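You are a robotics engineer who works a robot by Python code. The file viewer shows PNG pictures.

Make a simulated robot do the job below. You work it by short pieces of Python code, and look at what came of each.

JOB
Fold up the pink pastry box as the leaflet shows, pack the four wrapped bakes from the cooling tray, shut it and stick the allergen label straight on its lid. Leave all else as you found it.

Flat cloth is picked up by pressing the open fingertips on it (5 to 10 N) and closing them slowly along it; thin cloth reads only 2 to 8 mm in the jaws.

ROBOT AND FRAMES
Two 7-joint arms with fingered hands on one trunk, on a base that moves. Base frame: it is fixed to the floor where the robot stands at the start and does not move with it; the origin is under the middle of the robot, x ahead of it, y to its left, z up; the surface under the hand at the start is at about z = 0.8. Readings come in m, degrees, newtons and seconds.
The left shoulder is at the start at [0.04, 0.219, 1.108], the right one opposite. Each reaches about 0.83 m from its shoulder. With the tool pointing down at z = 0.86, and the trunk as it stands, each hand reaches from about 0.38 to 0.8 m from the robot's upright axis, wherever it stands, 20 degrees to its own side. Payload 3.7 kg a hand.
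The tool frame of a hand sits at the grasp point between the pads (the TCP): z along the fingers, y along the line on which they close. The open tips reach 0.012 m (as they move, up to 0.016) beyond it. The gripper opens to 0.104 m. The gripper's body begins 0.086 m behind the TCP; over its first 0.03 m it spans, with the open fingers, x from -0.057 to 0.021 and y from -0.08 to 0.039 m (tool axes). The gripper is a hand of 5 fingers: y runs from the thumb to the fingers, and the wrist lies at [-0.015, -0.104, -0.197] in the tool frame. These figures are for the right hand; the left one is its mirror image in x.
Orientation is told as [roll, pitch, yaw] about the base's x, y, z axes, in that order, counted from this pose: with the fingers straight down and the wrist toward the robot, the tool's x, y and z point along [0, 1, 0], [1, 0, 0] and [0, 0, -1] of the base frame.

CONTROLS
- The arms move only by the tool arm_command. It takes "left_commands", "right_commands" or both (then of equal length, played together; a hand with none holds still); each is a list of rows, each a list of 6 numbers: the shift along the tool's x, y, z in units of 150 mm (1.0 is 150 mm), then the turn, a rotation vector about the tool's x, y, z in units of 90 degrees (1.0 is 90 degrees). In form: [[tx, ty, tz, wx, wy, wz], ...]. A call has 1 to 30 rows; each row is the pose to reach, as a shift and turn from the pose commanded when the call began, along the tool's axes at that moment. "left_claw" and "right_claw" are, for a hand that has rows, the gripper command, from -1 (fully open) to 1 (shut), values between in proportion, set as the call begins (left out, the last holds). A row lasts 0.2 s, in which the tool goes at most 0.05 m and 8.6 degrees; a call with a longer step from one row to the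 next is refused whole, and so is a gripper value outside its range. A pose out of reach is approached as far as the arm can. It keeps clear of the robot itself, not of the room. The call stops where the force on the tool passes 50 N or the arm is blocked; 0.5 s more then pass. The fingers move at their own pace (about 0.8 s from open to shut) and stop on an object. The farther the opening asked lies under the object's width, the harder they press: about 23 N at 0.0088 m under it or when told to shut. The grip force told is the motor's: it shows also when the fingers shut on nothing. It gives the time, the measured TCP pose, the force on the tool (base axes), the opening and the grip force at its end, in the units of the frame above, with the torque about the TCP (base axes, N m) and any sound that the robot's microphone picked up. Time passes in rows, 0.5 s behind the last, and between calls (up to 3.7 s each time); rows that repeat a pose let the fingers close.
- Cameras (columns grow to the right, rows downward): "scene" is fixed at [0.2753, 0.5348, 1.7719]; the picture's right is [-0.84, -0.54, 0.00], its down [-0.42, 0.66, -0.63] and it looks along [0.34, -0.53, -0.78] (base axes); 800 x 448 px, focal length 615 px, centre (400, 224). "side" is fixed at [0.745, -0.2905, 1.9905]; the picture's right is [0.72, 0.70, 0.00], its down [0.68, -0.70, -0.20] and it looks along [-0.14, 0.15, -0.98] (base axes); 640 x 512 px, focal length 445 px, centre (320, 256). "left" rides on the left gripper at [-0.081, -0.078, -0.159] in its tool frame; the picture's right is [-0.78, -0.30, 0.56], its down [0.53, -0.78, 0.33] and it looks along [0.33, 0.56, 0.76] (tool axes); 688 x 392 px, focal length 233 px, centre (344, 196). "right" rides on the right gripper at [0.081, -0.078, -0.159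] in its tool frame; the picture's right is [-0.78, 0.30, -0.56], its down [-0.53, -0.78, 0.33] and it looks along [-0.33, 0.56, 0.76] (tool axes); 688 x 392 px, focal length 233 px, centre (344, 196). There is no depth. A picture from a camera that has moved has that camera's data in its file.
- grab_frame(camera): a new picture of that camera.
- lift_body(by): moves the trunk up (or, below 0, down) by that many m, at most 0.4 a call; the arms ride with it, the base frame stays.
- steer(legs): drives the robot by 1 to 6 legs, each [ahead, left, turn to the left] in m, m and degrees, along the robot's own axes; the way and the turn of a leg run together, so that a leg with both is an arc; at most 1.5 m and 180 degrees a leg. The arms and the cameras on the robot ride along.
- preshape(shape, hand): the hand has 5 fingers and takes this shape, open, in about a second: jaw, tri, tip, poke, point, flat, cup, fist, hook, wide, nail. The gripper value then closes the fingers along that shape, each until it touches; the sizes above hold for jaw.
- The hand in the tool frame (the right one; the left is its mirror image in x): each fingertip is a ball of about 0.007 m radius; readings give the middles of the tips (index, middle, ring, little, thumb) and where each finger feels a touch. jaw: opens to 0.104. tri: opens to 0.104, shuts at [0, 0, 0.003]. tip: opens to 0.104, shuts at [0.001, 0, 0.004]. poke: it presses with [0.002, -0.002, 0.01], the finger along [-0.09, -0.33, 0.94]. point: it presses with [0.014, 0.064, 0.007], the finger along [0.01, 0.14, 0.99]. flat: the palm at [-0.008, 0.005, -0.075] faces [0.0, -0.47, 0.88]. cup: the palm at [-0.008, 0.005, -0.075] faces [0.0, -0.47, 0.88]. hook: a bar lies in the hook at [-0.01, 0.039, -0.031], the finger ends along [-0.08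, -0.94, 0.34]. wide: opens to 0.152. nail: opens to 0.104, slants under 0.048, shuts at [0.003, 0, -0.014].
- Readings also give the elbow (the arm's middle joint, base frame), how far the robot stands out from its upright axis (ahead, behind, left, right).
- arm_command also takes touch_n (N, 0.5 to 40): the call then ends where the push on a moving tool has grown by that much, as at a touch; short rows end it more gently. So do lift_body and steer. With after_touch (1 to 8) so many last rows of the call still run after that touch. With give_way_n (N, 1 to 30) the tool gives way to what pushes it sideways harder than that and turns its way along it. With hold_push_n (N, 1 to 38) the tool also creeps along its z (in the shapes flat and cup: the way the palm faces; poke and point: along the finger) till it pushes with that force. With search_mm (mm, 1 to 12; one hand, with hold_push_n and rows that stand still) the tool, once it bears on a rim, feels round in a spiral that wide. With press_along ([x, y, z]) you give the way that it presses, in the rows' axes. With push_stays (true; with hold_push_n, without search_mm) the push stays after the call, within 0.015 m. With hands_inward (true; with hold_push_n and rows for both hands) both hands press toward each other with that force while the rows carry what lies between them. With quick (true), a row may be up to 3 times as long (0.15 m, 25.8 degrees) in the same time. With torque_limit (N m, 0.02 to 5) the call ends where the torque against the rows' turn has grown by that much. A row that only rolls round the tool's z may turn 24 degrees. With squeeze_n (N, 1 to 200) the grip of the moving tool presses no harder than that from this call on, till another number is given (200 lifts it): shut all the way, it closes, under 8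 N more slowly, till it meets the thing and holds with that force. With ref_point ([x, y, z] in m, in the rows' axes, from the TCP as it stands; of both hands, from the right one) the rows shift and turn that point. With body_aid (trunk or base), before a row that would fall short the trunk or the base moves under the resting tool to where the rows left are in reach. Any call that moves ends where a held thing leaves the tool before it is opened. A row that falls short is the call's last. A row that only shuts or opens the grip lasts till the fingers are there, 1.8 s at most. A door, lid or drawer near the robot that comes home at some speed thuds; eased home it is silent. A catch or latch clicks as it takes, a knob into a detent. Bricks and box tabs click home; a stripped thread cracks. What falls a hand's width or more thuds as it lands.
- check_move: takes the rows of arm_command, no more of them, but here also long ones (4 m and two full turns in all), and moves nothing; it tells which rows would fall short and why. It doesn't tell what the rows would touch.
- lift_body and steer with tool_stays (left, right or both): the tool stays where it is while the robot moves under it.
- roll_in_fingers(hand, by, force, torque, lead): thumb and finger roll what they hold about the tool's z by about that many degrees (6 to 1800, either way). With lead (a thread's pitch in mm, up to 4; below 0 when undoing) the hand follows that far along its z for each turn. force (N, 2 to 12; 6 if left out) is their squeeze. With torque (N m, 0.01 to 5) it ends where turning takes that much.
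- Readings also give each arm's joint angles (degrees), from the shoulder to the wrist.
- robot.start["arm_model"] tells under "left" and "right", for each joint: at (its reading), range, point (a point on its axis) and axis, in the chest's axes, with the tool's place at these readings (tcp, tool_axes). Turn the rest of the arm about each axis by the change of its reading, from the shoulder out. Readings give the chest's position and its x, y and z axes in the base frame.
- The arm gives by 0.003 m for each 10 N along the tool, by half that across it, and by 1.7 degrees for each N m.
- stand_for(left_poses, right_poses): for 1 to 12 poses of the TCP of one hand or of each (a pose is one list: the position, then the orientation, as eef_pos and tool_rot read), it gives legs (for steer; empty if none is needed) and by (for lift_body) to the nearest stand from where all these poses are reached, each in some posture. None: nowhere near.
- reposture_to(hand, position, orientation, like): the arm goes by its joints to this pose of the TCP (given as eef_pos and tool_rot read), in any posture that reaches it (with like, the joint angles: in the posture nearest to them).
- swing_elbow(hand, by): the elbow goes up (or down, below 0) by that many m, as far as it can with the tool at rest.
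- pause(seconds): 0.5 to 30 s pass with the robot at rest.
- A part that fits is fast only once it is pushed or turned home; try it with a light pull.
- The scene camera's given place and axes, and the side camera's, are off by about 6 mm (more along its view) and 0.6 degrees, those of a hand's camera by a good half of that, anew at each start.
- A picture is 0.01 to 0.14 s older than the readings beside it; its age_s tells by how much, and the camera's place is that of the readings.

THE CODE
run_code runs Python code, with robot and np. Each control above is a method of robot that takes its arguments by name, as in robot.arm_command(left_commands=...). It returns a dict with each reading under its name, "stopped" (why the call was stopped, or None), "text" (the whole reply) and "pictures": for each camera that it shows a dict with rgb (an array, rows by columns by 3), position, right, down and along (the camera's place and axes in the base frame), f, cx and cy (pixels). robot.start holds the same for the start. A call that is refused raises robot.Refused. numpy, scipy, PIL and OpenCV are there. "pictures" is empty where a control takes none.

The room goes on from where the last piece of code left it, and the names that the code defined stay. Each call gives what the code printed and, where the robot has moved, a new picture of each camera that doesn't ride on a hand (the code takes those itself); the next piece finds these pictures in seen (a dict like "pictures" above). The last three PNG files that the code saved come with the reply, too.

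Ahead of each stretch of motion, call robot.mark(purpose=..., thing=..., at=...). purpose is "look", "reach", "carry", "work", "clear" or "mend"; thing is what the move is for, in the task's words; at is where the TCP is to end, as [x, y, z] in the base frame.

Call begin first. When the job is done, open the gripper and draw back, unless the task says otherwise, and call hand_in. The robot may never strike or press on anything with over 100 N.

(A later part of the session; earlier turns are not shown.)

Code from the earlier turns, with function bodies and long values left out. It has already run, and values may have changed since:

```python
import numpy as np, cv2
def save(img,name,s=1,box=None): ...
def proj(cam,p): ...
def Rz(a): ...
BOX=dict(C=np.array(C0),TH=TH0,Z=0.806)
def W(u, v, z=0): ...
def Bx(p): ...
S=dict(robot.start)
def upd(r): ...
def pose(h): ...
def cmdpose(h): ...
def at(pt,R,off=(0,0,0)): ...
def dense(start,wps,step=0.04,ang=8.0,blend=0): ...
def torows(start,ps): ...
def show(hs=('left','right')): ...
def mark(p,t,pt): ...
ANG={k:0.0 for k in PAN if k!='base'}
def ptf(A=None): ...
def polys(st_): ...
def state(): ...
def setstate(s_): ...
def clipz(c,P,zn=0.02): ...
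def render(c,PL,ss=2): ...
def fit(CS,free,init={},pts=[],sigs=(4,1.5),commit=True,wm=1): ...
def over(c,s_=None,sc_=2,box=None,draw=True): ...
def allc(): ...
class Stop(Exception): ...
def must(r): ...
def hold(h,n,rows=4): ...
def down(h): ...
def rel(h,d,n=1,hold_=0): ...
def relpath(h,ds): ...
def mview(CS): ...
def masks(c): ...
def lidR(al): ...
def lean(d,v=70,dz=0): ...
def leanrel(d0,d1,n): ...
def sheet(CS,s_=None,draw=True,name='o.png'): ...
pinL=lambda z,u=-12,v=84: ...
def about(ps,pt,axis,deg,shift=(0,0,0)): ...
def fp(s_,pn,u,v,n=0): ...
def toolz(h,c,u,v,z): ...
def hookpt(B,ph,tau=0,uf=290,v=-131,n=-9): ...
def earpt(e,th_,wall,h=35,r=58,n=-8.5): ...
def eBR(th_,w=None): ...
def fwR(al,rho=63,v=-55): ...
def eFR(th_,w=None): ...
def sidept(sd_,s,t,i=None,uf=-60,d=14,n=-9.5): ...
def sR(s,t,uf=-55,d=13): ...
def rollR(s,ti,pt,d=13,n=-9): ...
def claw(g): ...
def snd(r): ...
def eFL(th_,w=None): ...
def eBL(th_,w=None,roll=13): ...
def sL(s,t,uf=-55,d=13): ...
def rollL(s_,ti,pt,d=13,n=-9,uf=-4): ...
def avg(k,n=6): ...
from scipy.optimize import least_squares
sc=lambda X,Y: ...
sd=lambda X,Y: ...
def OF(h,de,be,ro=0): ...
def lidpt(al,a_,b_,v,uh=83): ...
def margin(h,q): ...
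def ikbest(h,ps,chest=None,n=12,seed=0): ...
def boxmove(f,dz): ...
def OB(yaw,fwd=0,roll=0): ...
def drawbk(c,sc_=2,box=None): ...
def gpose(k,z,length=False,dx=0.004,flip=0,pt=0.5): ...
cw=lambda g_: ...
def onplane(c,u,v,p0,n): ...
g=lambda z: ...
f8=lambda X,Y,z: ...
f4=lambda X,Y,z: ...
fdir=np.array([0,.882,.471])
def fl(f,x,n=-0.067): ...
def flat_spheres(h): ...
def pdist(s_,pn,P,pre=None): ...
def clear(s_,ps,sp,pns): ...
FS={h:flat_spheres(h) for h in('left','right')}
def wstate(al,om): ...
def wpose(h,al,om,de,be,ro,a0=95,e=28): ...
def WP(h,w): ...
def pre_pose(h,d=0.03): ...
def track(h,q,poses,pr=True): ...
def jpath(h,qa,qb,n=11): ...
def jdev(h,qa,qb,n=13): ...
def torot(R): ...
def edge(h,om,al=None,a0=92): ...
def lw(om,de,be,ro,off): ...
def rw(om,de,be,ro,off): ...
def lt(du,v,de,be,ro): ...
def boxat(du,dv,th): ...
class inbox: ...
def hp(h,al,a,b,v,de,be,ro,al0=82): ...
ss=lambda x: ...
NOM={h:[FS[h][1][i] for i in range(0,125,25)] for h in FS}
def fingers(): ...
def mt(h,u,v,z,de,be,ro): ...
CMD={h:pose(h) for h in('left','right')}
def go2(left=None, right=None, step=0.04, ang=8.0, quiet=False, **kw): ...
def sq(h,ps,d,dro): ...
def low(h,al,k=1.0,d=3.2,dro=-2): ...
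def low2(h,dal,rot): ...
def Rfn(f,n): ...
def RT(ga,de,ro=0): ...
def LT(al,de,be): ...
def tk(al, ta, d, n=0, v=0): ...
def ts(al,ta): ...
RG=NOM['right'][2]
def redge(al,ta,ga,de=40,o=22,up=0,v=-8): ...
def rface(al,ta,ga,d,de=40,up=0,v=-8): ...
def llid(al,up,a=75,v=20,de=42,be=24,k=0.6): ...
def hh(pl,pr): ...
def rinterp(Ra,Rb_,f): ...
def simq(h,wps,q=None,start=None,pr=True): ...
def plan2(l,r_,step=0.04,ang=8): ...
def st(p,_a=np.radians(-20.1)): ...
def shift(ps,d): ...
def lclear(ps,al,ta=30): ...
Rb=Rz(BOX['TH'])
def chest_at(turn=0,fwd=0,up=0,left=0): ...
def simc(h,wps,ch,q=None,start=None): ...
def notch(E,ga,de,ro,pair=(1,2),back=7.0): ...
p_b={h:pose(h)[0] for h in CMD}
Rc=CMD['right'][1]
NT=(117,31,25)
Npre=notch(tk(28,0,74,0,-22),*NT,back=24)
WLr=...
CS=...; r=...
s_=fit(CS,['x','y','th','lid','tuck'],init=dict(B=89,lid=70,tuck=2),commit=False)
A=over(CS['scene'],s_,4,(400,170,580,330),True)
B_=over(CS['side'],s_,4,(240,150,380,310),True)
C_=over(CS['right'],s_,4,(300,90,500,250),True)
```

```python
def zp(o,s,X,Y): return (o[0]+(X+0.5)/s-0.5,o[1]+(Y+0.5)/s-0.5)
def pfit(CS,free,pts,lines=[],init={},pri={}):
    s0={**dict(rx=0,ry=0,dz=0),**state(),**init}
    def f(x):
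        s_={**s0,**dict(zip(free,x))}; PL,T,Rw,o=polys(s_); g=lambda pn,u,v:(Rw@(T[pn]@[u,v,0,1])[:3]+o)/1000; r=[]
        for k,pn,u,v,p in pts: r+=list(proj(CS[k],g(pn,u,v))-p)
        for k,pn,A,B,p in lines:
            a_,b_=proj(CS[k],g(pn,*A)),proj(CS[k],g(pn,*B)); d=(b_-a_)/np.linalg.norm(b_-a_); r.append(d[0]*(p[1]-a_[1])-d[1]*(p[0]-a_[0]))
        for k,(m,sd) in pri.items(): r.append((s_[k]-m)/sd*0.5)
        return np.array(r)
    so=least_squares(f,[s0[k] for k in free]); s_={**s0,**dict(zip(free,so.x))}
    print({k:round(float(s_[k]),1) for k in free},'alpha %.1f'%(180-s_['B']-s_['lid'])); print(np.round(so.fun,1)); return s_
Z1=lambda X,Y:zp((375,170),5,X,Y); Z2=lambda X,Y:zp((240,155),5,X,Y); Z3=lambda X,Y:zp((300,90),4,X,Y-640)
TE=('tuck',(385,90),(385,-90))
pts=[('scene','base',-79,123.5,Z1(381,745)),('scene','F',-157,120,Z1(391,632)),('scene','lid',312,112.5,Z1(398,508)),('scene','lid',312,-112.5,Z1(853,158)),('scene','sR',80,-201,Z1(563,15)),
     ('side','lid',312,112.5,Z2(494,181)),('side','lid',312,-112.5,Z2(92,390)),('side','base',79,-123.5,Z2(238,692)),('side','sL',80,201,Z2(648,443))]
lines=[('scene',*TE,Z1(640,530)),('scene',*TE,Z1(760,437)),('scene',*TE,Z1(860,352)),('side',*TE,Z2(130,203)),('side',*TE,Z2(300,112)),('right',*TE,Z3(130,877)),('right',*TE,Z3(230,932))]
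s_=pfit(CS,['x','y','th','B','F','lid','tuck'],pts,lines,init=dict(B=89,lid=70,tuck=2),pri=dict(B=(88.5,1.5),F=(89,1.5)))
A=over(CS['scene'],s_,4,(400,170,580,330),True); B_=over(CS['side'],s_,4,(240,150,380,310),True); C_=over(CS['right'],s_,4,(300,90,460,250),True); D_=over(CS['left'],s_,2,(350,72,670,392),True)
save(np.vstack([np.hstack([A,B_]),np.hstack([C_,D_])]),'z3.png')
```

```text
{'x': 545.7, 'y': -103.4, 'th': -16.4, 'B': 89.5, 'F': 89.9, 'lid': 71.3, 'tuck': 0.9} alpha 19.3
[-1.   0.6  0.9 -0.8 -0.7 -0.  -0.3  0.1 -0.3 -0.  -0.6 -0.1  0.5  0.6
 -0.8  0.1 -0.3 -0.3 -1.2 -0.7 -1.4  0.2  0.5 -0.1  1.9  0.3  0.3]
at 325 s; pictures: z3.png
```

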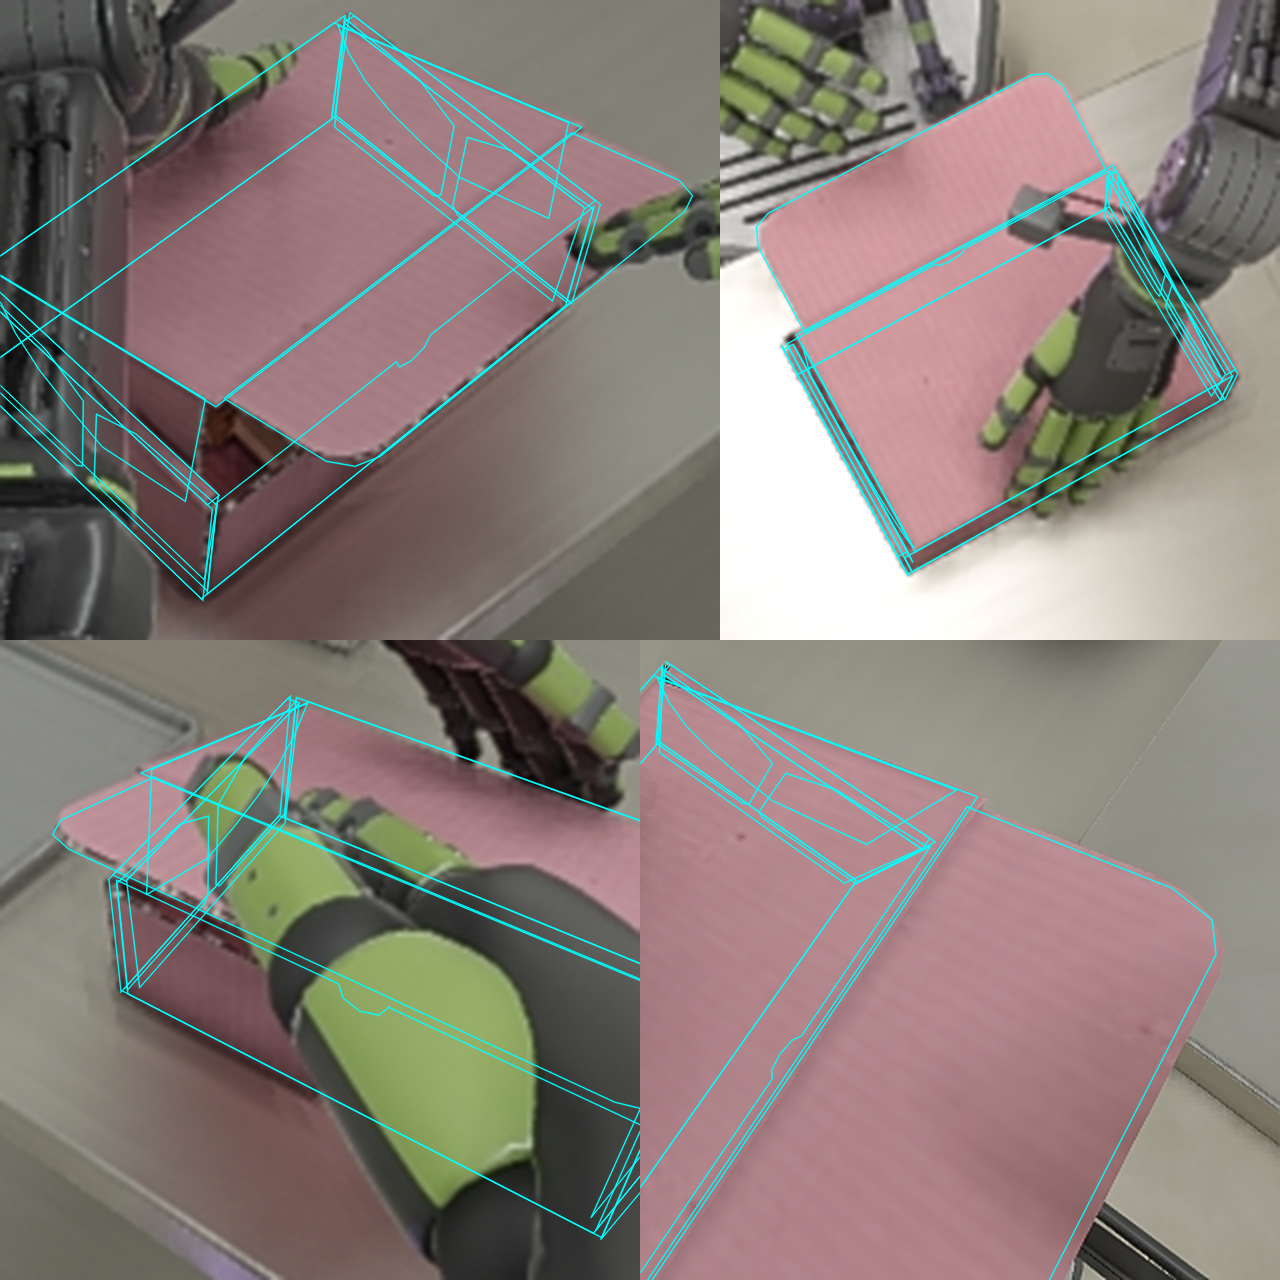

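```python
setstate(s_); Rb=Rz(BOX['TH']); Hg=Bx(fp(state(),'lid',157,0))
def edgeprof(k,vs,rng=5):
    c=CS[k]; g=c['rgb'].astype(np.float32); out=[]
    A=np.array([proj(c,fp(state(),'tuck',385,v)) for v in vs]); d=A[-1]-A[0]; d/=np.linalg.norm(d); n=np.array([-d[1],d[0]])
    if n@(proj(c,fp(state(),'tuck',360,vs[0]))-A[0])>0: n=-n
    ts_=np.arange(-rng,rng+.01,0.5); Pp=(A[:,None]+ts_[None,:,None]*n).astype(np.float32)
    im=cv2.remap(g,Pp[...,0],Pp[...,1],cv2.INTER_LINEAR); m=im.mean(0); sd=im.mean(2).std(0)
    print(k,'n',np.round(n,2)); print('  t ',ts_[::1]); print('  R ',np.round(m[:,0]).astype(int)); print('  R-G',np.round(m[:,0]-m[:,1]).astype(int)); print('  sd',np.round(sd).astype(int))
    Ec=fp(state(),'tuck',385,np.mean(vs)); J=[(proj(c,Ec+Rb@e/1000)-proj(c,Ec))@n for e in np.eye(3)]; print('  px per mm (u,v,z)',np.round(J,3))
np.set_printoptions(linewidth=200,suppress=True)
edgeprof('scene',np.linspace(-25,75,100)); edgeprof('side',np.linspace(-70,-10,60)); edgeprof('side',np.linspace(20,80,60)); edgeprof('right',np.linspace(20,85,80)); edgeprof('left',np.linspace(-85,-30,80),10)
print(Bx(fp(state(),'tuck',385,0)))
```

```text
scene n [0.63 0.78]
  t  [-5.  -4.5 -4.  -3.5 -3.  -2.5 -2.  -1.5 -1.  -0.5  0.   0.5  1.   1.5  2.   2.5  3.   3.5  4.   4.5  5. ]
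  R  [157 157 157 157 158 155 144 124 106  99 102 113 121 120 117 118 122 126 127 127 127]
  R-G [39 39 39 38 36 34 30 25 21 19 17 17 17 17 17 17 17 17 17 17 17]
  sd [10 11 11 11 12 12 13 18 24 21 14 12 12 12 12 11 10 10 10 10 11]
  px per mm (u,v,z) [-0.592  0.    -0.219]
side n [-0.47 -0.88]
  t  [-5.  -4.5 -4.  -3.5 -3.  -2.5 -2.  -1.5 -1.  -0.5  0.   0.5  1.   1.5  2.   2.5  3.   3.5  4.   4.5  5. ]
  R  [188 187 186 185 184 184 183 183 180 173 158 138 125 119 117 119 122 124 122 119 116]
  R-G [53 53 52 52 52 52 51 48 44 38 31 23 16 10  6  3  2  2  2  1  1]
  sd [ 7  8  8  9  9 10 10  9 11 16 26 35 38 37 37 38 36 30 31 41 47]
  px per mm (u,v,z) [-0.389 -0.     0.143]
side n [-0.47 -0.88]
  t  [-5.  -4.5 -4.  -3.5 -3.  -2.5 -2.  -1.5 -1.  -0.5  0.   0.5  1.   1.5  2.   2.5  3.   3.5  4.   4.5  5. ]
  R  [211 211 211 211 211 212 213 213 211 199 172 137 110  96  91  92  92  93  92  93  95]
  R-G [55 55 55 55 55 55 54 52 49 43 35 27 19 12  7  4  3  2  2  2  2]
  sd [ 2  2  2  2  2  2  3  3  3  6  8 13 15 15 17 21 26 31 35 39 42]
  px per mm (u,v,z) [-0.385 -0.     0.141]
right n [-0.42  0.91]
  t  [-5.  -4.5 -4.  -3.5 -3.  -2.5 -2.  -1.5 -1.  -0.5  0.   0.5  1.   1.5  2.   2.5  3.   3.5  4.   4.5  5. ]
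  R  [169 171 174 175 170 156 136 128 132 131 118 104  94  90  89  88  87  89  93  99 103]
  R-G [29 30 30 29 26 22 17 13 11 12 15 19 23 26 28 29 28 26 24 21 20]
  sd [21 20 18 17 15 13 17 23 23 20 23 29 33 34 33 32 31 30 28 28 31]
  px per mm (u,v,z) [-0.612 -0.    -0.508]
left n [0.89 0.46]
  t  [-10.   -9.5  -9.   -8.5  -8.   -7.5  -7.   -6.5  -6.   -5.5  -5.   -4.5  -4.   -3.5  -3.   -2.5  -2.   -1.5  -1.   -0.5   0.    0.5   1.    1.5   2.    2.5   3.    3.5   4.    4.5   5.    5.5   6.
   6.5   7.    7.5   8.    8.5   9.    9.5  10. ]
  R  [162 162 162 162 162 162 162 162 161 161 161 161 161 161 161 161 160 160 160 160 160 160 160 160 160 159 159 159 159 157 155 152 151 154 153 150 147 146 145 145 146]
  R-G [43 43 43 43 43 43 43 43 43 43 43 43 43 43 43 43 43 43 43 42 42 42 42 42 42 42 42 42 42 40 37 33 27 20 13  8  5  3  2  2  2]
  sd [ 6  6  6  6  7  7  7  7  7  7  7  7  7  7  7  7  7  7  7  7  7  8  8  8  8  8  8  8  8  8  9 10  7 11 17 18 16 16 16 16 16]
  px per mm (u,v,z) [-2.089 -0.     1.926]
[-135.87108047    0.          152.10193411]
at 325 s; pictures: none, as the robot has not moved
```

```python
s_=dict(state()); s_['lid']=180-s_['B']-20.0; s_['tuck']=1.0; setstate(s_); print(Bx(fp(state(),'tuck',385,0)))
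CMD['right']=pose('right')
NT=(117,31,25); E_=W(-136,-22,154.6); axd=Rb@np.array([np.cos(np.radians(19.6)),0,-np.sin(np.radians(19.6))]); dnd=Rb@np.array([-np.sin(np.radians(19.6)),0,-np.cos(np.radians(19.6))])
def nE(a_,d_): return notch(E_+(axd*a_+dnd*d_)/1000,*NT,back=6.8)
for t in(1,2,3): print(np.round(Bx(nE(0,0)[0]+nE(0,0)[1]@NOM['right'][t]),1))
WLr=[nE(-16,-16),nE(-14,-1.5),nE(-7,-0.8),nE(-2,-0.8),nE(2,0),nE(4.5,3)]
print(simq('right',WLr[:2])[:2])
mark('reach','edge of the tuck flap',WLr[-1][0])
r=must(go2(None,WLr[:2],step=0.014,quiet=True))
r=go2(None,WLr[2:],step=0.004,quiet=True,touch_n=7)
show(); 
for h in CMD:
    p,R=pose(h); print(h,np.round([Bx(p+R@np.array(t)) for t in S[h+'_fingertips']],1).tolist(),[np.round(Bx(p+R@np.array(t)),1).tolist() if t is not None else None for t in S[h+'_touch']])
CS={k:avg(k,3) for k in('scene','side','left','right')}
A=over(CS['scene'],None,4,(400,170,580,330),False); B_=over(CS['side'],None,4,(240,150,380,310),False); C_=over(CS['right'],None,4,(280,70,440,230),False); D_=over(CS['left'],None,2,(368,72,688,392),False)
save(np.vstack([np.hstack([A,B_]),np.hstack([C_,D_])]),'z3.png')
```

```text
[-134.93780881    0.          154.75960446]
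[-140.7  -11.3  162. ]
[-143.4  -32.7  153.4]
[-157.9  -63.8  149.9]
   right [ 72.  43. -70. 138.  63. -60.  81.] elbow [ 0.05 -0.43  1.06] t -0.39
   right [ 70.  44. -72. 138.  60. -59.  81.] elbow [ 0.05 -0.43  1.05] t -0.39
(6, np.float64(0.0))
left box [-3.9 14.3 94.4] rot [-28.1, 21.1, -49.4] F(box) [-1.1 -0.2  0.2] gap 0.0 grip 0.1 flat elbow t,z 0.386 1.0543 q [73.8, 30.3, -66.1, 67.8, 89.8, -76.3, 23.6]
   index [ 81.5 -39.5  85.1] middle [ 93.1 -25.1  67. ] thumb [ 52.  -38.2 130.2]
right box [-244.3  -21.5  149.2] rot [35.5, 0.4, 0.3] F(box) [-1.   0.7  0.7] gap 0.0 grip 0.0 flat elbow t,z -0.385 1.0465 q [69.6, 42.2, -73.4, 134.7, 59.3, -57.7, 78.7]
   index [-150.7    1.7  174.2] middle [-137.2   -9.4  159.3] thumb [-190.5    0.1  210.2]
   t 328.3 stopped None ['right_touch: [-, [-0.0131, 0.1116, -0.0174], -, -, -]']
left [[81.5, -39.5, 85.1], [93.1, -25.1, 67.0], [96.7, -3.5, 64.4], [92.0, 29.8, 73.9], [52.0, -38.2, 130.2]] [None, [84.2, -20.3, 77.0], None, None, None]
right [[-150.7, 1.7, 174.2], [-137.2, -9.4, 159.3], [-139.2, -31.7, 148.3], [-153.5, -63.4, 146.2], [-190.5, 0.1, 210.2]] [None, [-131.4, -9.4, 155.0], None, None, None]
at 328 s; pictures: scene, side, z3.png
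```

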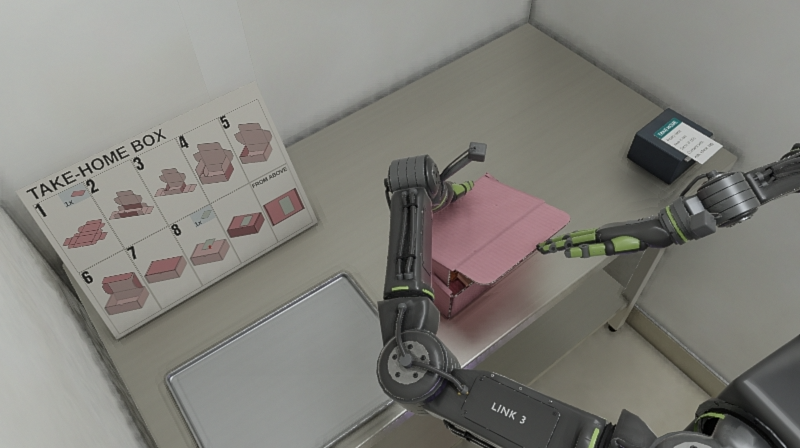

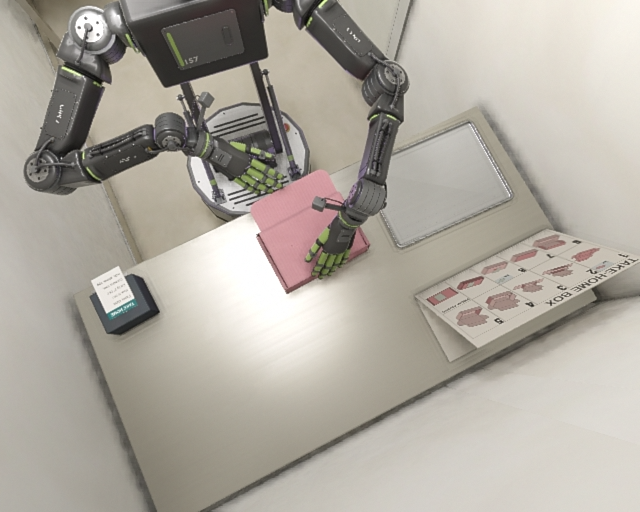

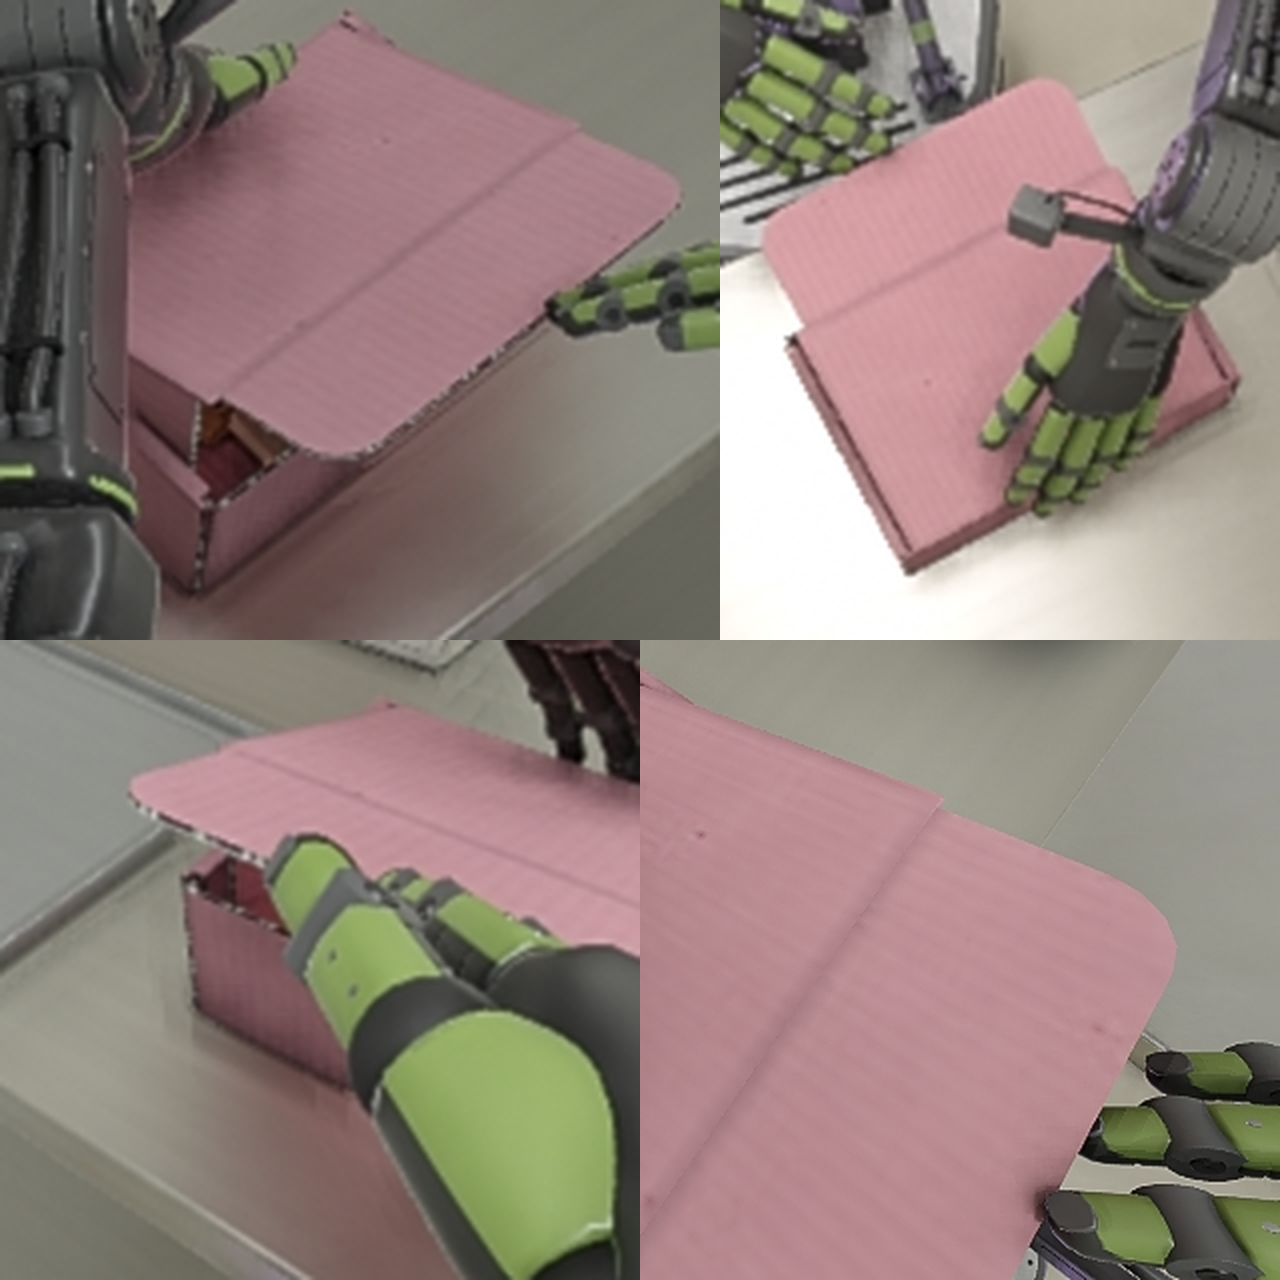

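```python
def nT(al,ta,c_): return notch(tk(al,ta,74,0,-22)+Rb@[0.0025,0,0]+axd*c_/1000,*NT,back=6.8)
P1_=[(19.5,8,2.5),(20.5,15,6),(23,27,7),(26,42,6),(29,57,4)]
WLr=[nT(*p_) for p_ in P1_]
print([np.round([(w_[0]-nE(0,0)[0])@axd*1000,(w_[0]-nE(0,0)[0])@dnd*1000],1).tolist() for w_ in WLr])
mark('work','tuck flap of the pastry box',WLr[-1][0])
r=go2(None,WLr,step=0.005,quiet=True,touch_n=18)
def tips():
  for h in CMD:
    p,R=pose(h); print(h,np.round([Bx(p+R@np.array(t)) for t in S[h+'_fingertips']],1).tolist(),[np.round(Bx(p+R@np.array(t)),1).tolist() if t is not None else None for t in S[h+'_touch']])
show(); tips()
CS={k:avg(k,3) for k in('scene','side','left','right')}; s_=fit(CS,['x','y','th','lid','tuck'],init=dict(lid=180-ANG['B']-29,tuck=55),commit=False); sheet(CS,s_); print('alpha',180-s_['B']-s_['lid'])
```

```text
[[6.5, 9.7], [11.5, 14.6], [16.8, 19.4], [24.1, 24.9], [33.5, 28.4]]
left box [-1.7 16.1 96.1] rot [-27.5, 20.9, -48.4] F(box) [10.8  0.7 -0.1] gap 0.0962 grip 0.1 flat elbow t,z 0.387 1.0576 q [74.0, 30.4, -66.1, 67.6, 89.2, -76.0, 24.0]
   index [ 82.3 -36.7  86.8] middle [ 98.6 -20.7  71.5] thumb [ 54.7 -35.8 132. ]
right box [-229.2  -22.8  114.9] rot [35.6, 0.2, 0.3] F(box) [-11.1  -0.5   2.7] gap 0.0 grip 0.0 flat elbow t,z -0.382 1.0261 q [65.4, 41.9, -75.6, 130.6, 55.3, -53.6, 75.1]
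   index [-135.7    0.3  140.3] middle [-114.7  -14.9  131.2] thumb [-175.6   -1.4  176.1]
   t 331.0 stopped None ['left_touch: [[-0.0093, 0.0965, -0.0182], [0.0103, 0.1014, -0.0237], [0.0312, 0.0866, -0.0308], [0.0538, 0.0726, -0.0356], -]', 'right_touch: [-, [-0.0133, 0.1102, -0.0227], [-0.0305, 0.0919, -0.0346], -, -]']
left [[82.3, -36.7, 86.8], [98.6, -20.7, 71.5], [99.6, 0.6, 67.5], [97.3, 33.1, 75.9], [54.7, -35.8, 132.0]] [[81.0, -35.4, 80.8], [94.2, -20.2, 75.1], [93.0, 6.3, 77.3], [91.9, 33.3, 76.5], None]
right [[-135.7, 0.3, 140.3], [-114.7, -14.9, 131.2], [-126.0, -33.4, 113.9], [-138.4, -64.7, 112.0], [-175.6, -1.4, 176.1]] [None, [-116.7, -14.2, 125.2], [-128.2, -39.5, 125.0], None, None]
{'x': 559.7, 'y': -104.9, 'th': -15.6, 'lid': 76.6, 'tuck': 4.2}
alpha 13.95031006729782
at 331 s; pictures: scene, side, o.png
```

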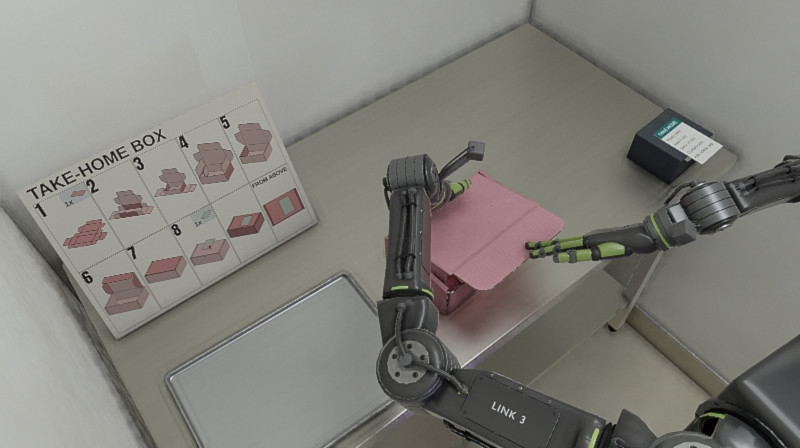

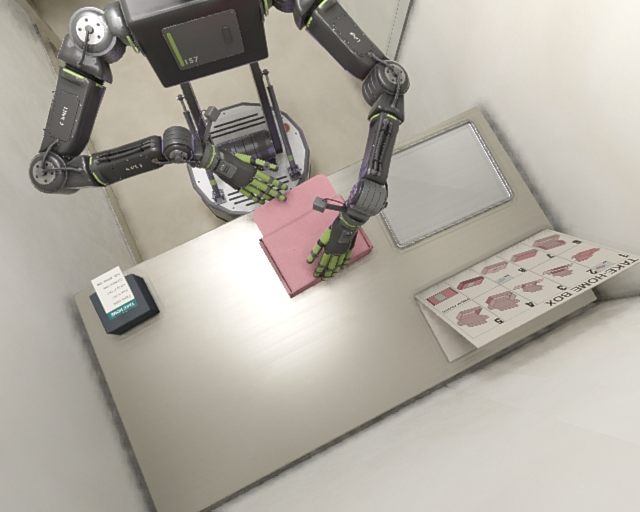

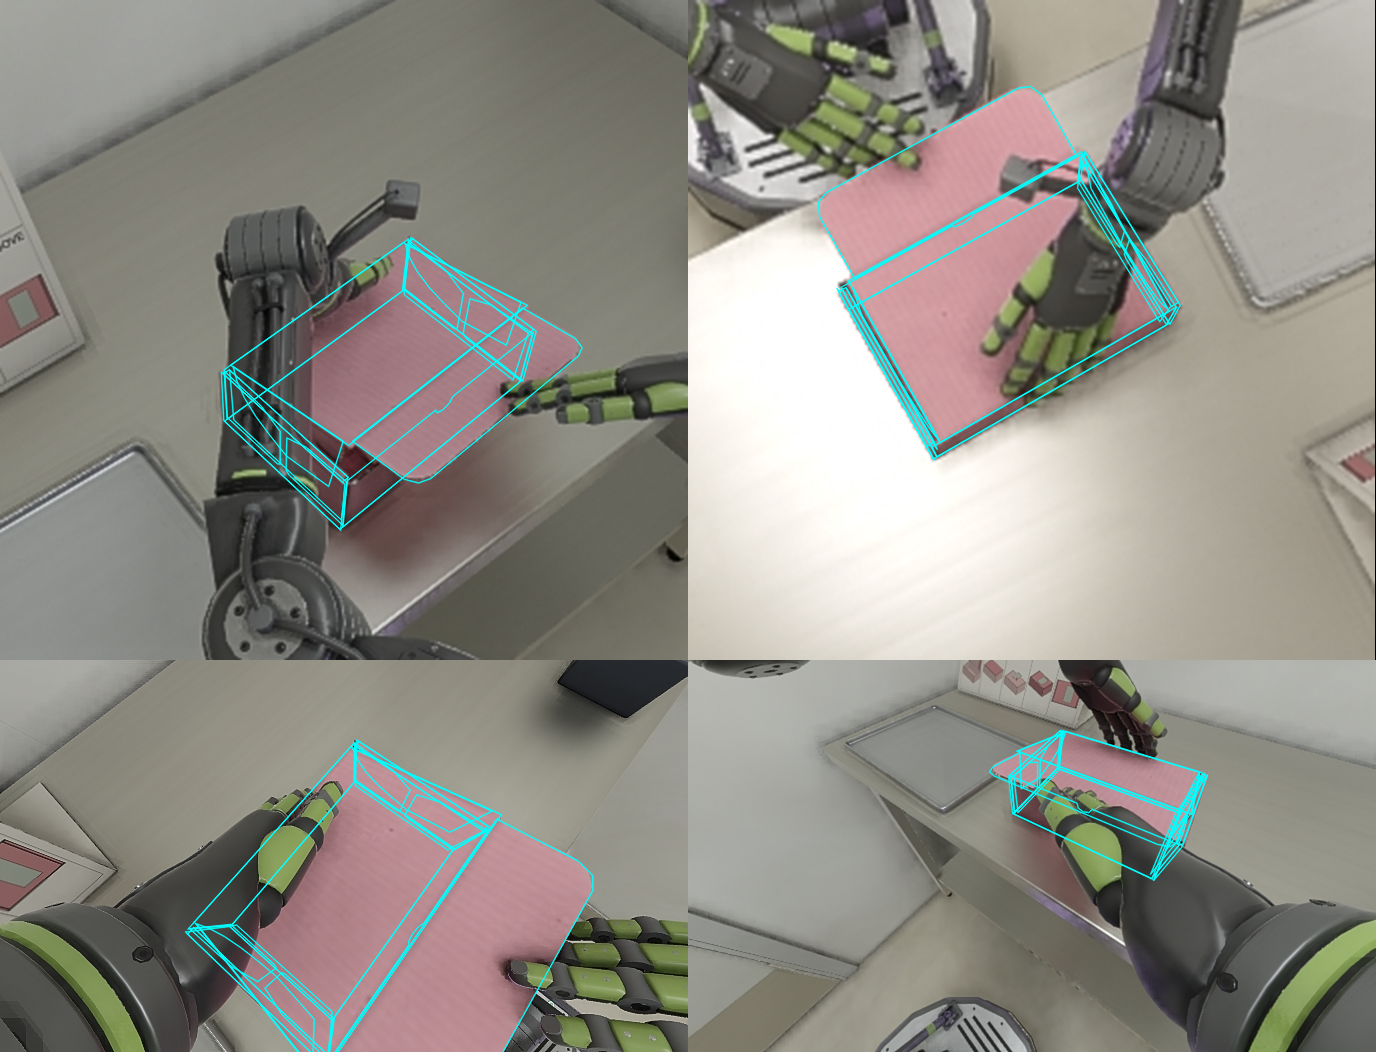

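```python
setstate(dict(s_,x=s_['x']-7*np.cos(np.radians(15.6)),y=s_['y']+7*np.sin(np.radians(15.6)))); Rb=Rz(BOX['TH']); Hg=Bx(fp(state(),'lid',157,0)); tips()
print('CMD tips',{h:np.round([Bx(CMD[h][0]+CMD[h][1]@t) for t in NOM[h][1:3]],1).tolist() for h in CMD})
DE=25
def fork(al,ta,ps,D,ro=85,de=DE,v=-40,dz=0):
    R=RT(90+ps,de,ro); off=NOM['right'][2]+np.array([0.0102,0,0])-fdir*D/np.cos(np.radians(de))/1000
    return at(tk(al,ta,74,dz,v),R,off)
WA=[fork(13.8,4,22,8,42,29,-28),fork(13.8,4,16,8,62,27,-28),fork(13.8,4,11,10,82,25,-29),fork(13.8,4,10,22,85,25,-35),fork(13.8,4,10,36)]
PB_=[(24,9,8),(32,17,2),(38,32,-8),(42,46,-18),(45,58,-27),(46,67,-35)]
WB=[fork(al,ta,ps,36) for al,ta,ps in PB_]
for w_ in WA+WB: print(np.round([Bx(w_[0]+w_[1]@t) for t in NOM['right'][1:4]]).tolist())
print(simq('right',WA[2:]+WB[1::2])[:2])
def tabcl(h,ps):
    nm,P,r,t=FS[h]; Pw=P@ps[1].T+ps[0]; s=np.array([st(p)[0] for p in Pw]); d=np.hypot(np.maximum(0.385-s,0),np.maximum(Pw[:,2]-0.801,0))-r; return round(d.min()*1000),nm[d.argmin()]
print([tabcl('right',w_) for w_ in WB])
Lb2=about(CMD['left'],W(Hg[0],0,Hg[2]),[0,1,0],13); print(lclear(Lb2,47,67),lclear(CMD['left'],14,4),simq('left',[Lb2])[:2])
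r=robot.check_move(right_commands=torows(CMD['right'],dense(CMD['right'],WA+WB,0.04,8))); print(r['text'][:300])
```

```text
left [[75.0, -40.2, 86.8], [91.4, -24.4, 71.5], [92.7, -3.1, 67.5], [90.9, 29.4, 75.9], [47.4, -38.9, 132.0]] [[73.7, -38.9, 80.8], [87.1, -23.8, 75.1], [86.3, 2.7, 77.3], [85.5, 29.6, 76.5], None]
right [[-142.6, -0.3, 140.3], [-121.8, -15.8, 131.2], [-133.3, -34.2, 113.9], [-146.1, -65.3, 112.0], [-182.4, -1.5, 176.1]] [None, [-123.7, -15.1, 125.2], [-135.6, -40.3, 125.0], None, None]
CMD tips {'left': [[85.8, -29.3, 67.3], [88.9, -6.5, 64.9]], 'right': [[-125.7, -12.2, 124.0], [-128.7, -33.5, 115.4]]}
[[-128.0, -12.0, 129.0], [-134.0, -30.0, 117.0], [-153.0, -58.0, 108.0]]
[[-126.0, -15.0, 133.0], [-135.0, -28.0, 116.0], [-158.0, -49.0, 101.0]]
[[-123.0, -19.0, 134.0], [-134.0, -26.0, 115.0], [-160.0, -39.0, 97.0]]
[[-111.0, -20.0, 133.0], [-122.0, -26.0, 113.0], [-149.0, -38.0, 95.0]]
[[-97.0, -18.0, 130.0], [-109.0, -24.0, 111.0], [-135.0, -37.0, 92.0]]
[[-87.0, -18.0, 164.0], [-98.0, -24.0, 145.0], [-123.0, -37.0, 125.0]]
[[-78.0, -18.0, 188.0], [-86.0, -24.0, 167.0], [-110.0, -37.0, 145.0]]
[[-73.0, -18.0, 197.0], [-78.0, -24.0, 176.0], [-97.0, -37.0, 150.0]]
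[[-70.0, -18.0, 200.0], [-71.0, -24.0, 177.0], [-85.0, -37.0, 149.0]]
[[-67.0, -18.0, 200.0], [-64.0, -24.0, 178.0], [-74.0, -37.0, 147.0]]
[[-66.0, -18.0, 197.0], [-61.0, -24.0, 175.0], [-66.0, -37.0, 143.0]]
   right [ 28.  40. -54. 131.  33. -29. 106.] elbow [-0.04 -0.37  0.91] t -0.36
   right [ 28.  40. -54. 128.  34. -25. 106.] elbow [-0.04 -0.37  0.91] t -0.36
   right [ 30.  39. -56. 126.  36. -24. 105.] elbow [-0.03 -0.37  0.91] t -0.36
   right [ 35.  37. -54. 125.  35. -23. 103.] elbow [-0.01 -0.37  0.92] t -0.35
   right [ 31.  36. -58. 115.  25.   0.  92.] elbow [-0.01 -0.36  0.9 ] t -0.34
   right [ 31.  31. -61. 100.  17.  23.  85.] elbow [ 0.   -0.34  0.89] t -0.32
(13, np.float64(0.0))
[(119, 'little'), (139, 'little'), (138, 'palm'), (111, 'wrist'), (76, 'wrist'), (43, 'wrist')]
   left [ 78.  20. -65.  45.  97. -88.  17.] elbow [0.44 0.2  1.07] t 0.34
{'index': -6.3, 'middle': -7.8, 'ring': -7.5, 'little': -5.5, 'thumb': 12.9, 'palm': 26.3} {'index': -3.1, 'middle': -7.8, 'ring': -7.2, 'little': -5.3, 'thumb': 32.2, 'palm': 42.1} (27, np.float64(0.0))
every row is in reach
right fingertips at the last pose, as now bent (base frame): [[0.463, -0.099, 1.012], [0.486, -0.113, 1.003], [0.489, -0.109, 0.977], [0.48, -0.121, 0.946], [0.41, -0.104, 1.011]]
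at 331 s; pictures: scene, side
```

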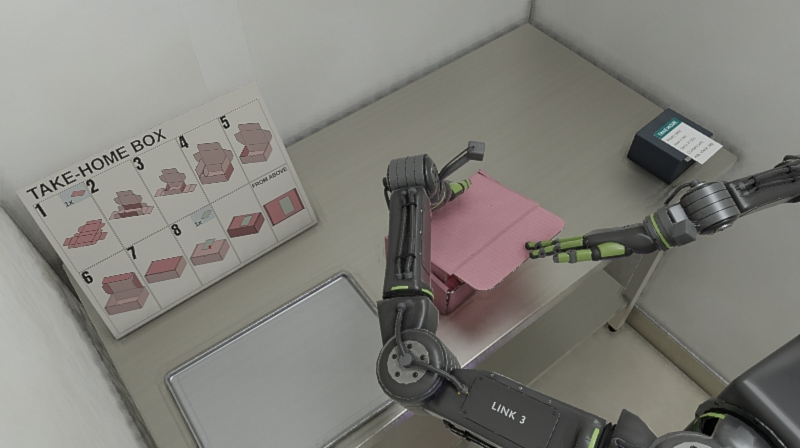

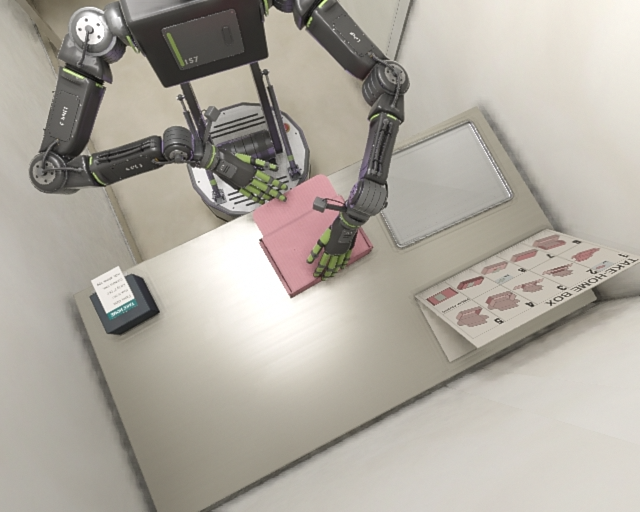

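```python
Lb2=shift(about(CMD['left'],W(Hg[0]-3,0,Hg[2]),[0,1,0],12),[1.5,0,0])
mark('mend','tuck flap: fork it between two fingers',WA[-1][0])
r=go2([Lb2],WA[:3],step=0.008,ang=6,quiet=True); show(); tips(); must(r)
r=go2(None,WA[3:],step=0.006,quiet=True,touch_n=8); show(); tips()
CS={k:avg(k,3) for k in('scene','side','left','right')}; s_=fit(CS,['x','y','th','lid','tuck'],commit=False); sheet(CS,s_); print('alpha',180-s_['B']-s_['lid'])
```

```text
left box [ -4.8  13.6 112.8] rot [-35.6, 30.7, -52.7] F(box) [0.5 0.4 0.6] gap 0.0962 grip 0.1 flat elbow t,z 0.344 1.0699 q [77.7, 22.2, -64.8, 48.6, 96.1, -87.3, 17.8]
   index [ 74.  -41.5  86.5] middle [ 84.3 -28.5  66.4] thumb [ 56.7 -39.6 136.5]
right box [-224.2    6.9  156. ] rot [82.1, 7.2, -18.7] F(box) [-0.9 -0.2 -0.5] gap 0.0 grip 0.1 flat elbow t,z -0.362 0.913 q [29.2, 40.5, -56.5, 131.4, 29.5, -28.6, 109.6]
   index [-128.4  -20.2  158.2] middle [-121.1  -19.8  134.6] thumb [-163.9  -37.4  194.4]
   t 334.4 stopped None []
left [[74.0, -41.5, 86.5], [84.3, -28.5, 66.4], [87.5, -3.6, 62.9], [83.8, 27.7, 70.5], [56.7, -39.6, 136.5]] [[71.5, -40.3, 80.9], [83.6, -25.4, 72.4], [83.6, 1.1, 74.5], [83.0, 28.1, 73.7], None]
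right [[-128.4, -20.2, 158.2], [-121.1, -19.8, 134.6], [-130.6, -27.9, 115.0], [-158.5, -40.4, 97.2], [-163.9, -37.4, 194.4]] [None, [-117.6, -23.2, 132.2], [-138.5, -36.3, 119.2], None, None]
left box [ -4.5  13.6 112.6] rot [-35.6, 30.7, -52.7] F(box) [-0.4  0.4 -0.6] gap 0.0962 grip 0.0 flat elbow t,z 0.344 1.0699 q [77.7, 22.3, -64.8, 48.6, 96.1, -87.2, 17.8]
   index [ 74.2 -41.5  86.3] middle [ 84.5 -28.6  66.2] thumb [ 56.9 -39.7 136.3]
right box [-199.3    6.4  153.5] rot [84.6, 7.5, -18.5] F(box) [0.3 0.2 0.2] gap 0.0 grip 0.0 flat elbow t,z -0.359 0.9123 q [31.6, 38.9, -57.5, 125.8, 32.8, -24.2, 108.5]
   index [-103.5  -20.9  154.2] middle [-96.5 -18.5 131.4] thumb [-139.   -39.7  189.8]
   t 336.0 stopped None []
left [[74.2, -41.5, 86.3], [84.5, -28.6, 66.2], [87.8, -3.7, 62.7], [82.4, 27.4, 71.1], [56.9, -39.7, 136.3]] [[71.7, -40.3, 80.7], [83.8, -25.4, 72.2], [83.8, 1.1, 74.3], [83.2, 28.1, 73.5], None]
right [[-103.5, -20.9, 154.2], [-96.5, -18.5, 131.4], [-108.4, -24.4, 111.4], [-133.8, -38.4, 92.5], [-139.0, -39.7, 189.8]] [None, [-92.8, -22.9, 128.1], [-113.7, -35.3, 114.6], None, None]
{'x': 546.3, 'y': -103.0, 'th': -16.5, 'lid': 76.1, 'tuck': 3.1}
alpha 14.40635873676625
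at 336 s; pictures: scene, side, o.png
```

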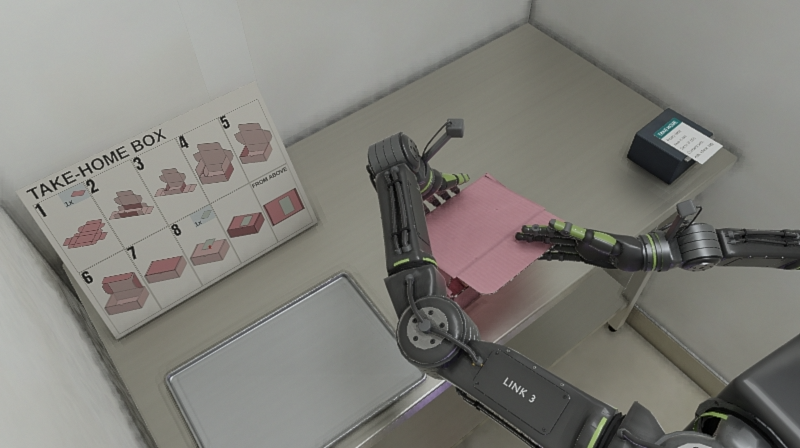

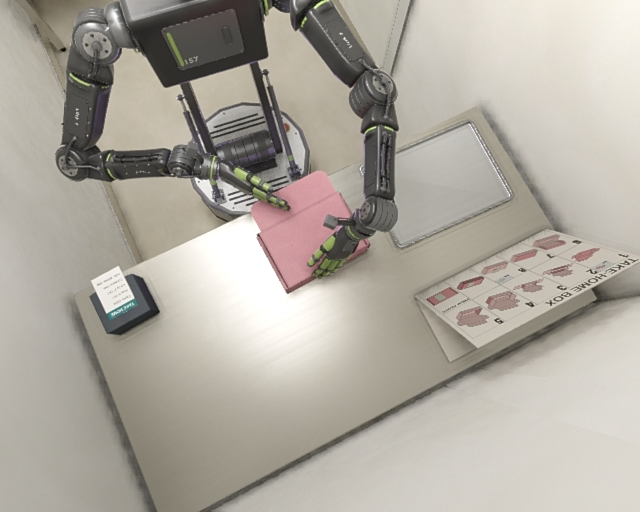

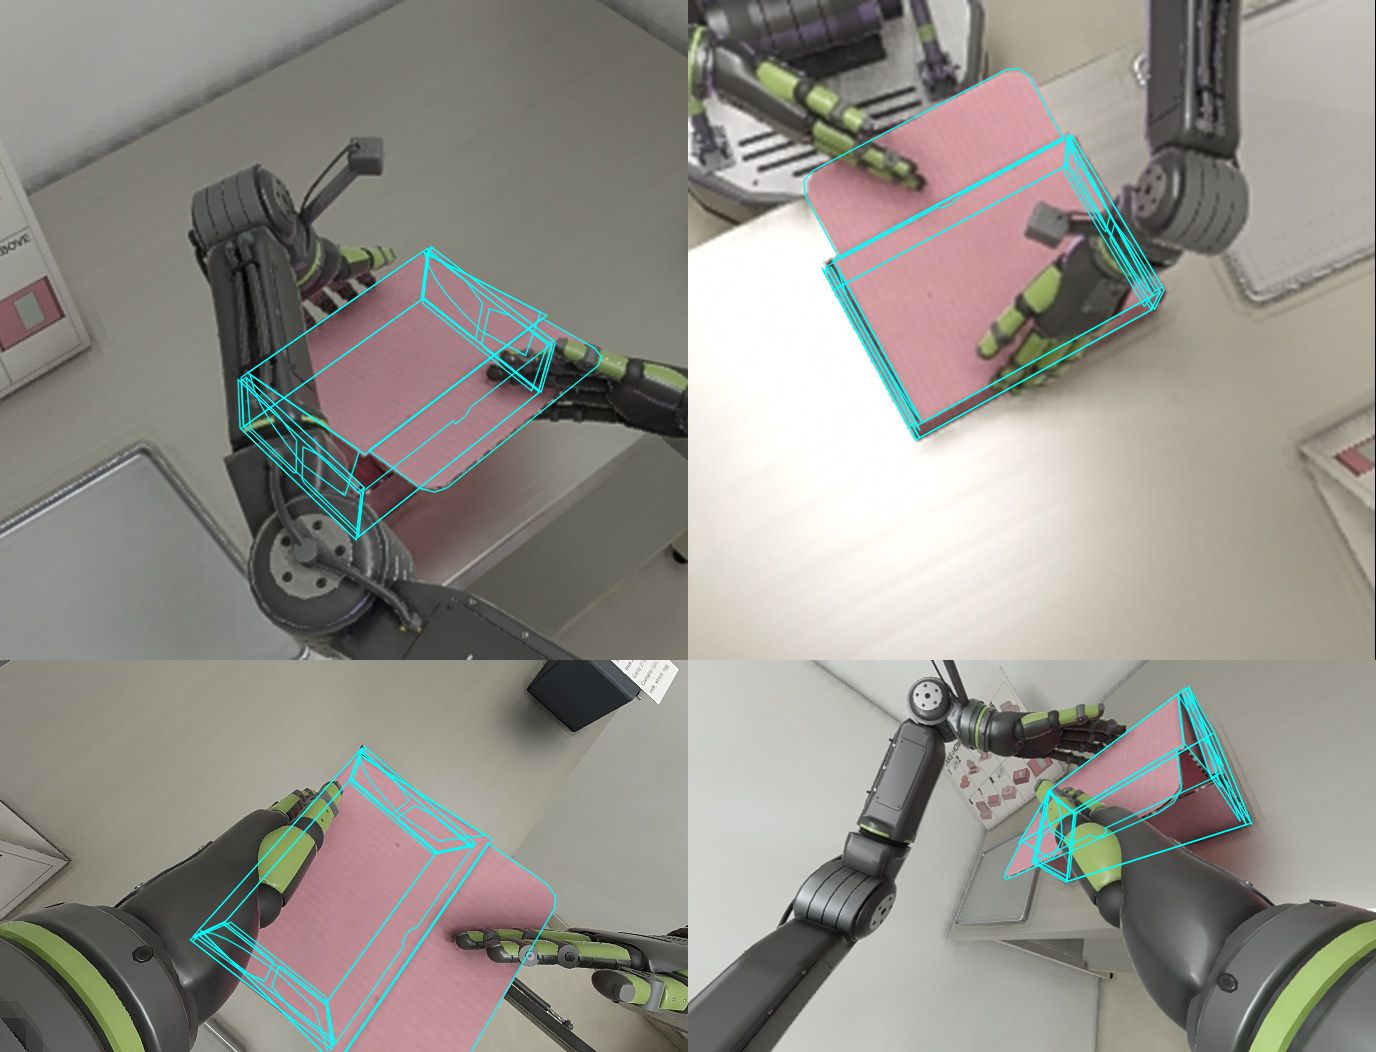

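```python
setstate(dict(s_,x=546.5,y=-103.3,th=-16.4)); Rb=Rz(BOX['TH']); Hg=Bx(fp(state(),'lid',157,0))
w0=fork(14.3,3.5,10,42); print('CMD vs plan',np.round(Bx(CMD['right'][0]+CMD['right'][1]@RG),1),np.round(Bx(w0[0]+w0[1]@RG),1))
PB_=[(23,8,8),(31,16,2),(37,31,-8),(41,45,-18),(44,58,-28),(45,69,-38)]
WB=[fork(al,ta,ps,42,v=-42) for al,ta,ps in PB_]
print([tabcl('right',w_) for w_ in WB[-2:]])
mark('work','tuck flap of the pastry box',WB[-1][0])
r=go2(None,WB,step=0.016,ang=4,quiet=True); show(); tips()
CS={k:avg(k,3) for k in('scene','side','left','right')}; s_=fit(CS,['x','y','th','lid','tuck'],init=dict(lid=180-ANG['B']-45,tuck=68),commit=False); sheet(CS,s_); print('alpha',180-s_['B']-s_['lid'])
```

```text
CMD vs plan [-102.3  -23.4  111. ] [-102.2  -21.2  112.5]
[(76, 'wrist'), (36, 'wrist')]
left box [  1.7  14.5 112.7] rot [-35.4, 30.6, -52.5] F(box) [0.8 0.  0.2] gap 0.0962 grip 0.0 flat elbow t,z 0.345 1.0705 q [77.8, 22.3, -64.7, 48.8, 96.1, -87.2, 18.0]
   index [ 81.5 -38.2  86.4] middle [ 91.5 -26.2  66.5] thumb [ 63.8 -37.8 136.6]
right box [-148.5    7.7  135.2] rot [87.3, -39.2, -20.0] F(box) [-0.6 -0.8 -3.1] gap 0.0 grip 0.2 flat elbow t,z -0.313 0.8773 q [27.7, 28.9, -56.8, 99.2, 8.2, 22.7, 88.2]
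   index [-83.4 -19.5 205.5] middle [-60.6 -18.  194.6] thumb [-133.6  -38.3  204. ]
   t 339.7 stopped None ['left_touch: [[-0.012, 0.0918, -0.02], -, -, -, -]', 'right_touch: [-, [-0.017, 0.06, -0.0593], [-0.0238, 0.1026, -0.0254], -, -]']
left [[81.5, -38.2, 86.4], [91.5, -26.2, 66.5], [94.4, -1.2, 63.1], [90.7, 30.6, 71.7], [63.8, -37.8, 136.6]] [[76.2, -37.6, 86.0], None, None, None, None]
right [[-83.4, -19.5, 205.5], [-60.6, -18.0, 194.6], [-57.8, -24.0, 175.8], [-59.2, -37.0, 141.1], [-133.6, -38.3, 204.0]] [None, [-96.9, -55.7, 162.1], [-56.6, -24.6, 182.6], None, None]
{'x': 539.3, 'y': -97.6, 'th': -15.7, 'lid': 40.9, 'tuck': 72.7}
alpha 49.634548417983815
at 340 s; pictures: scene, side, o.png
```

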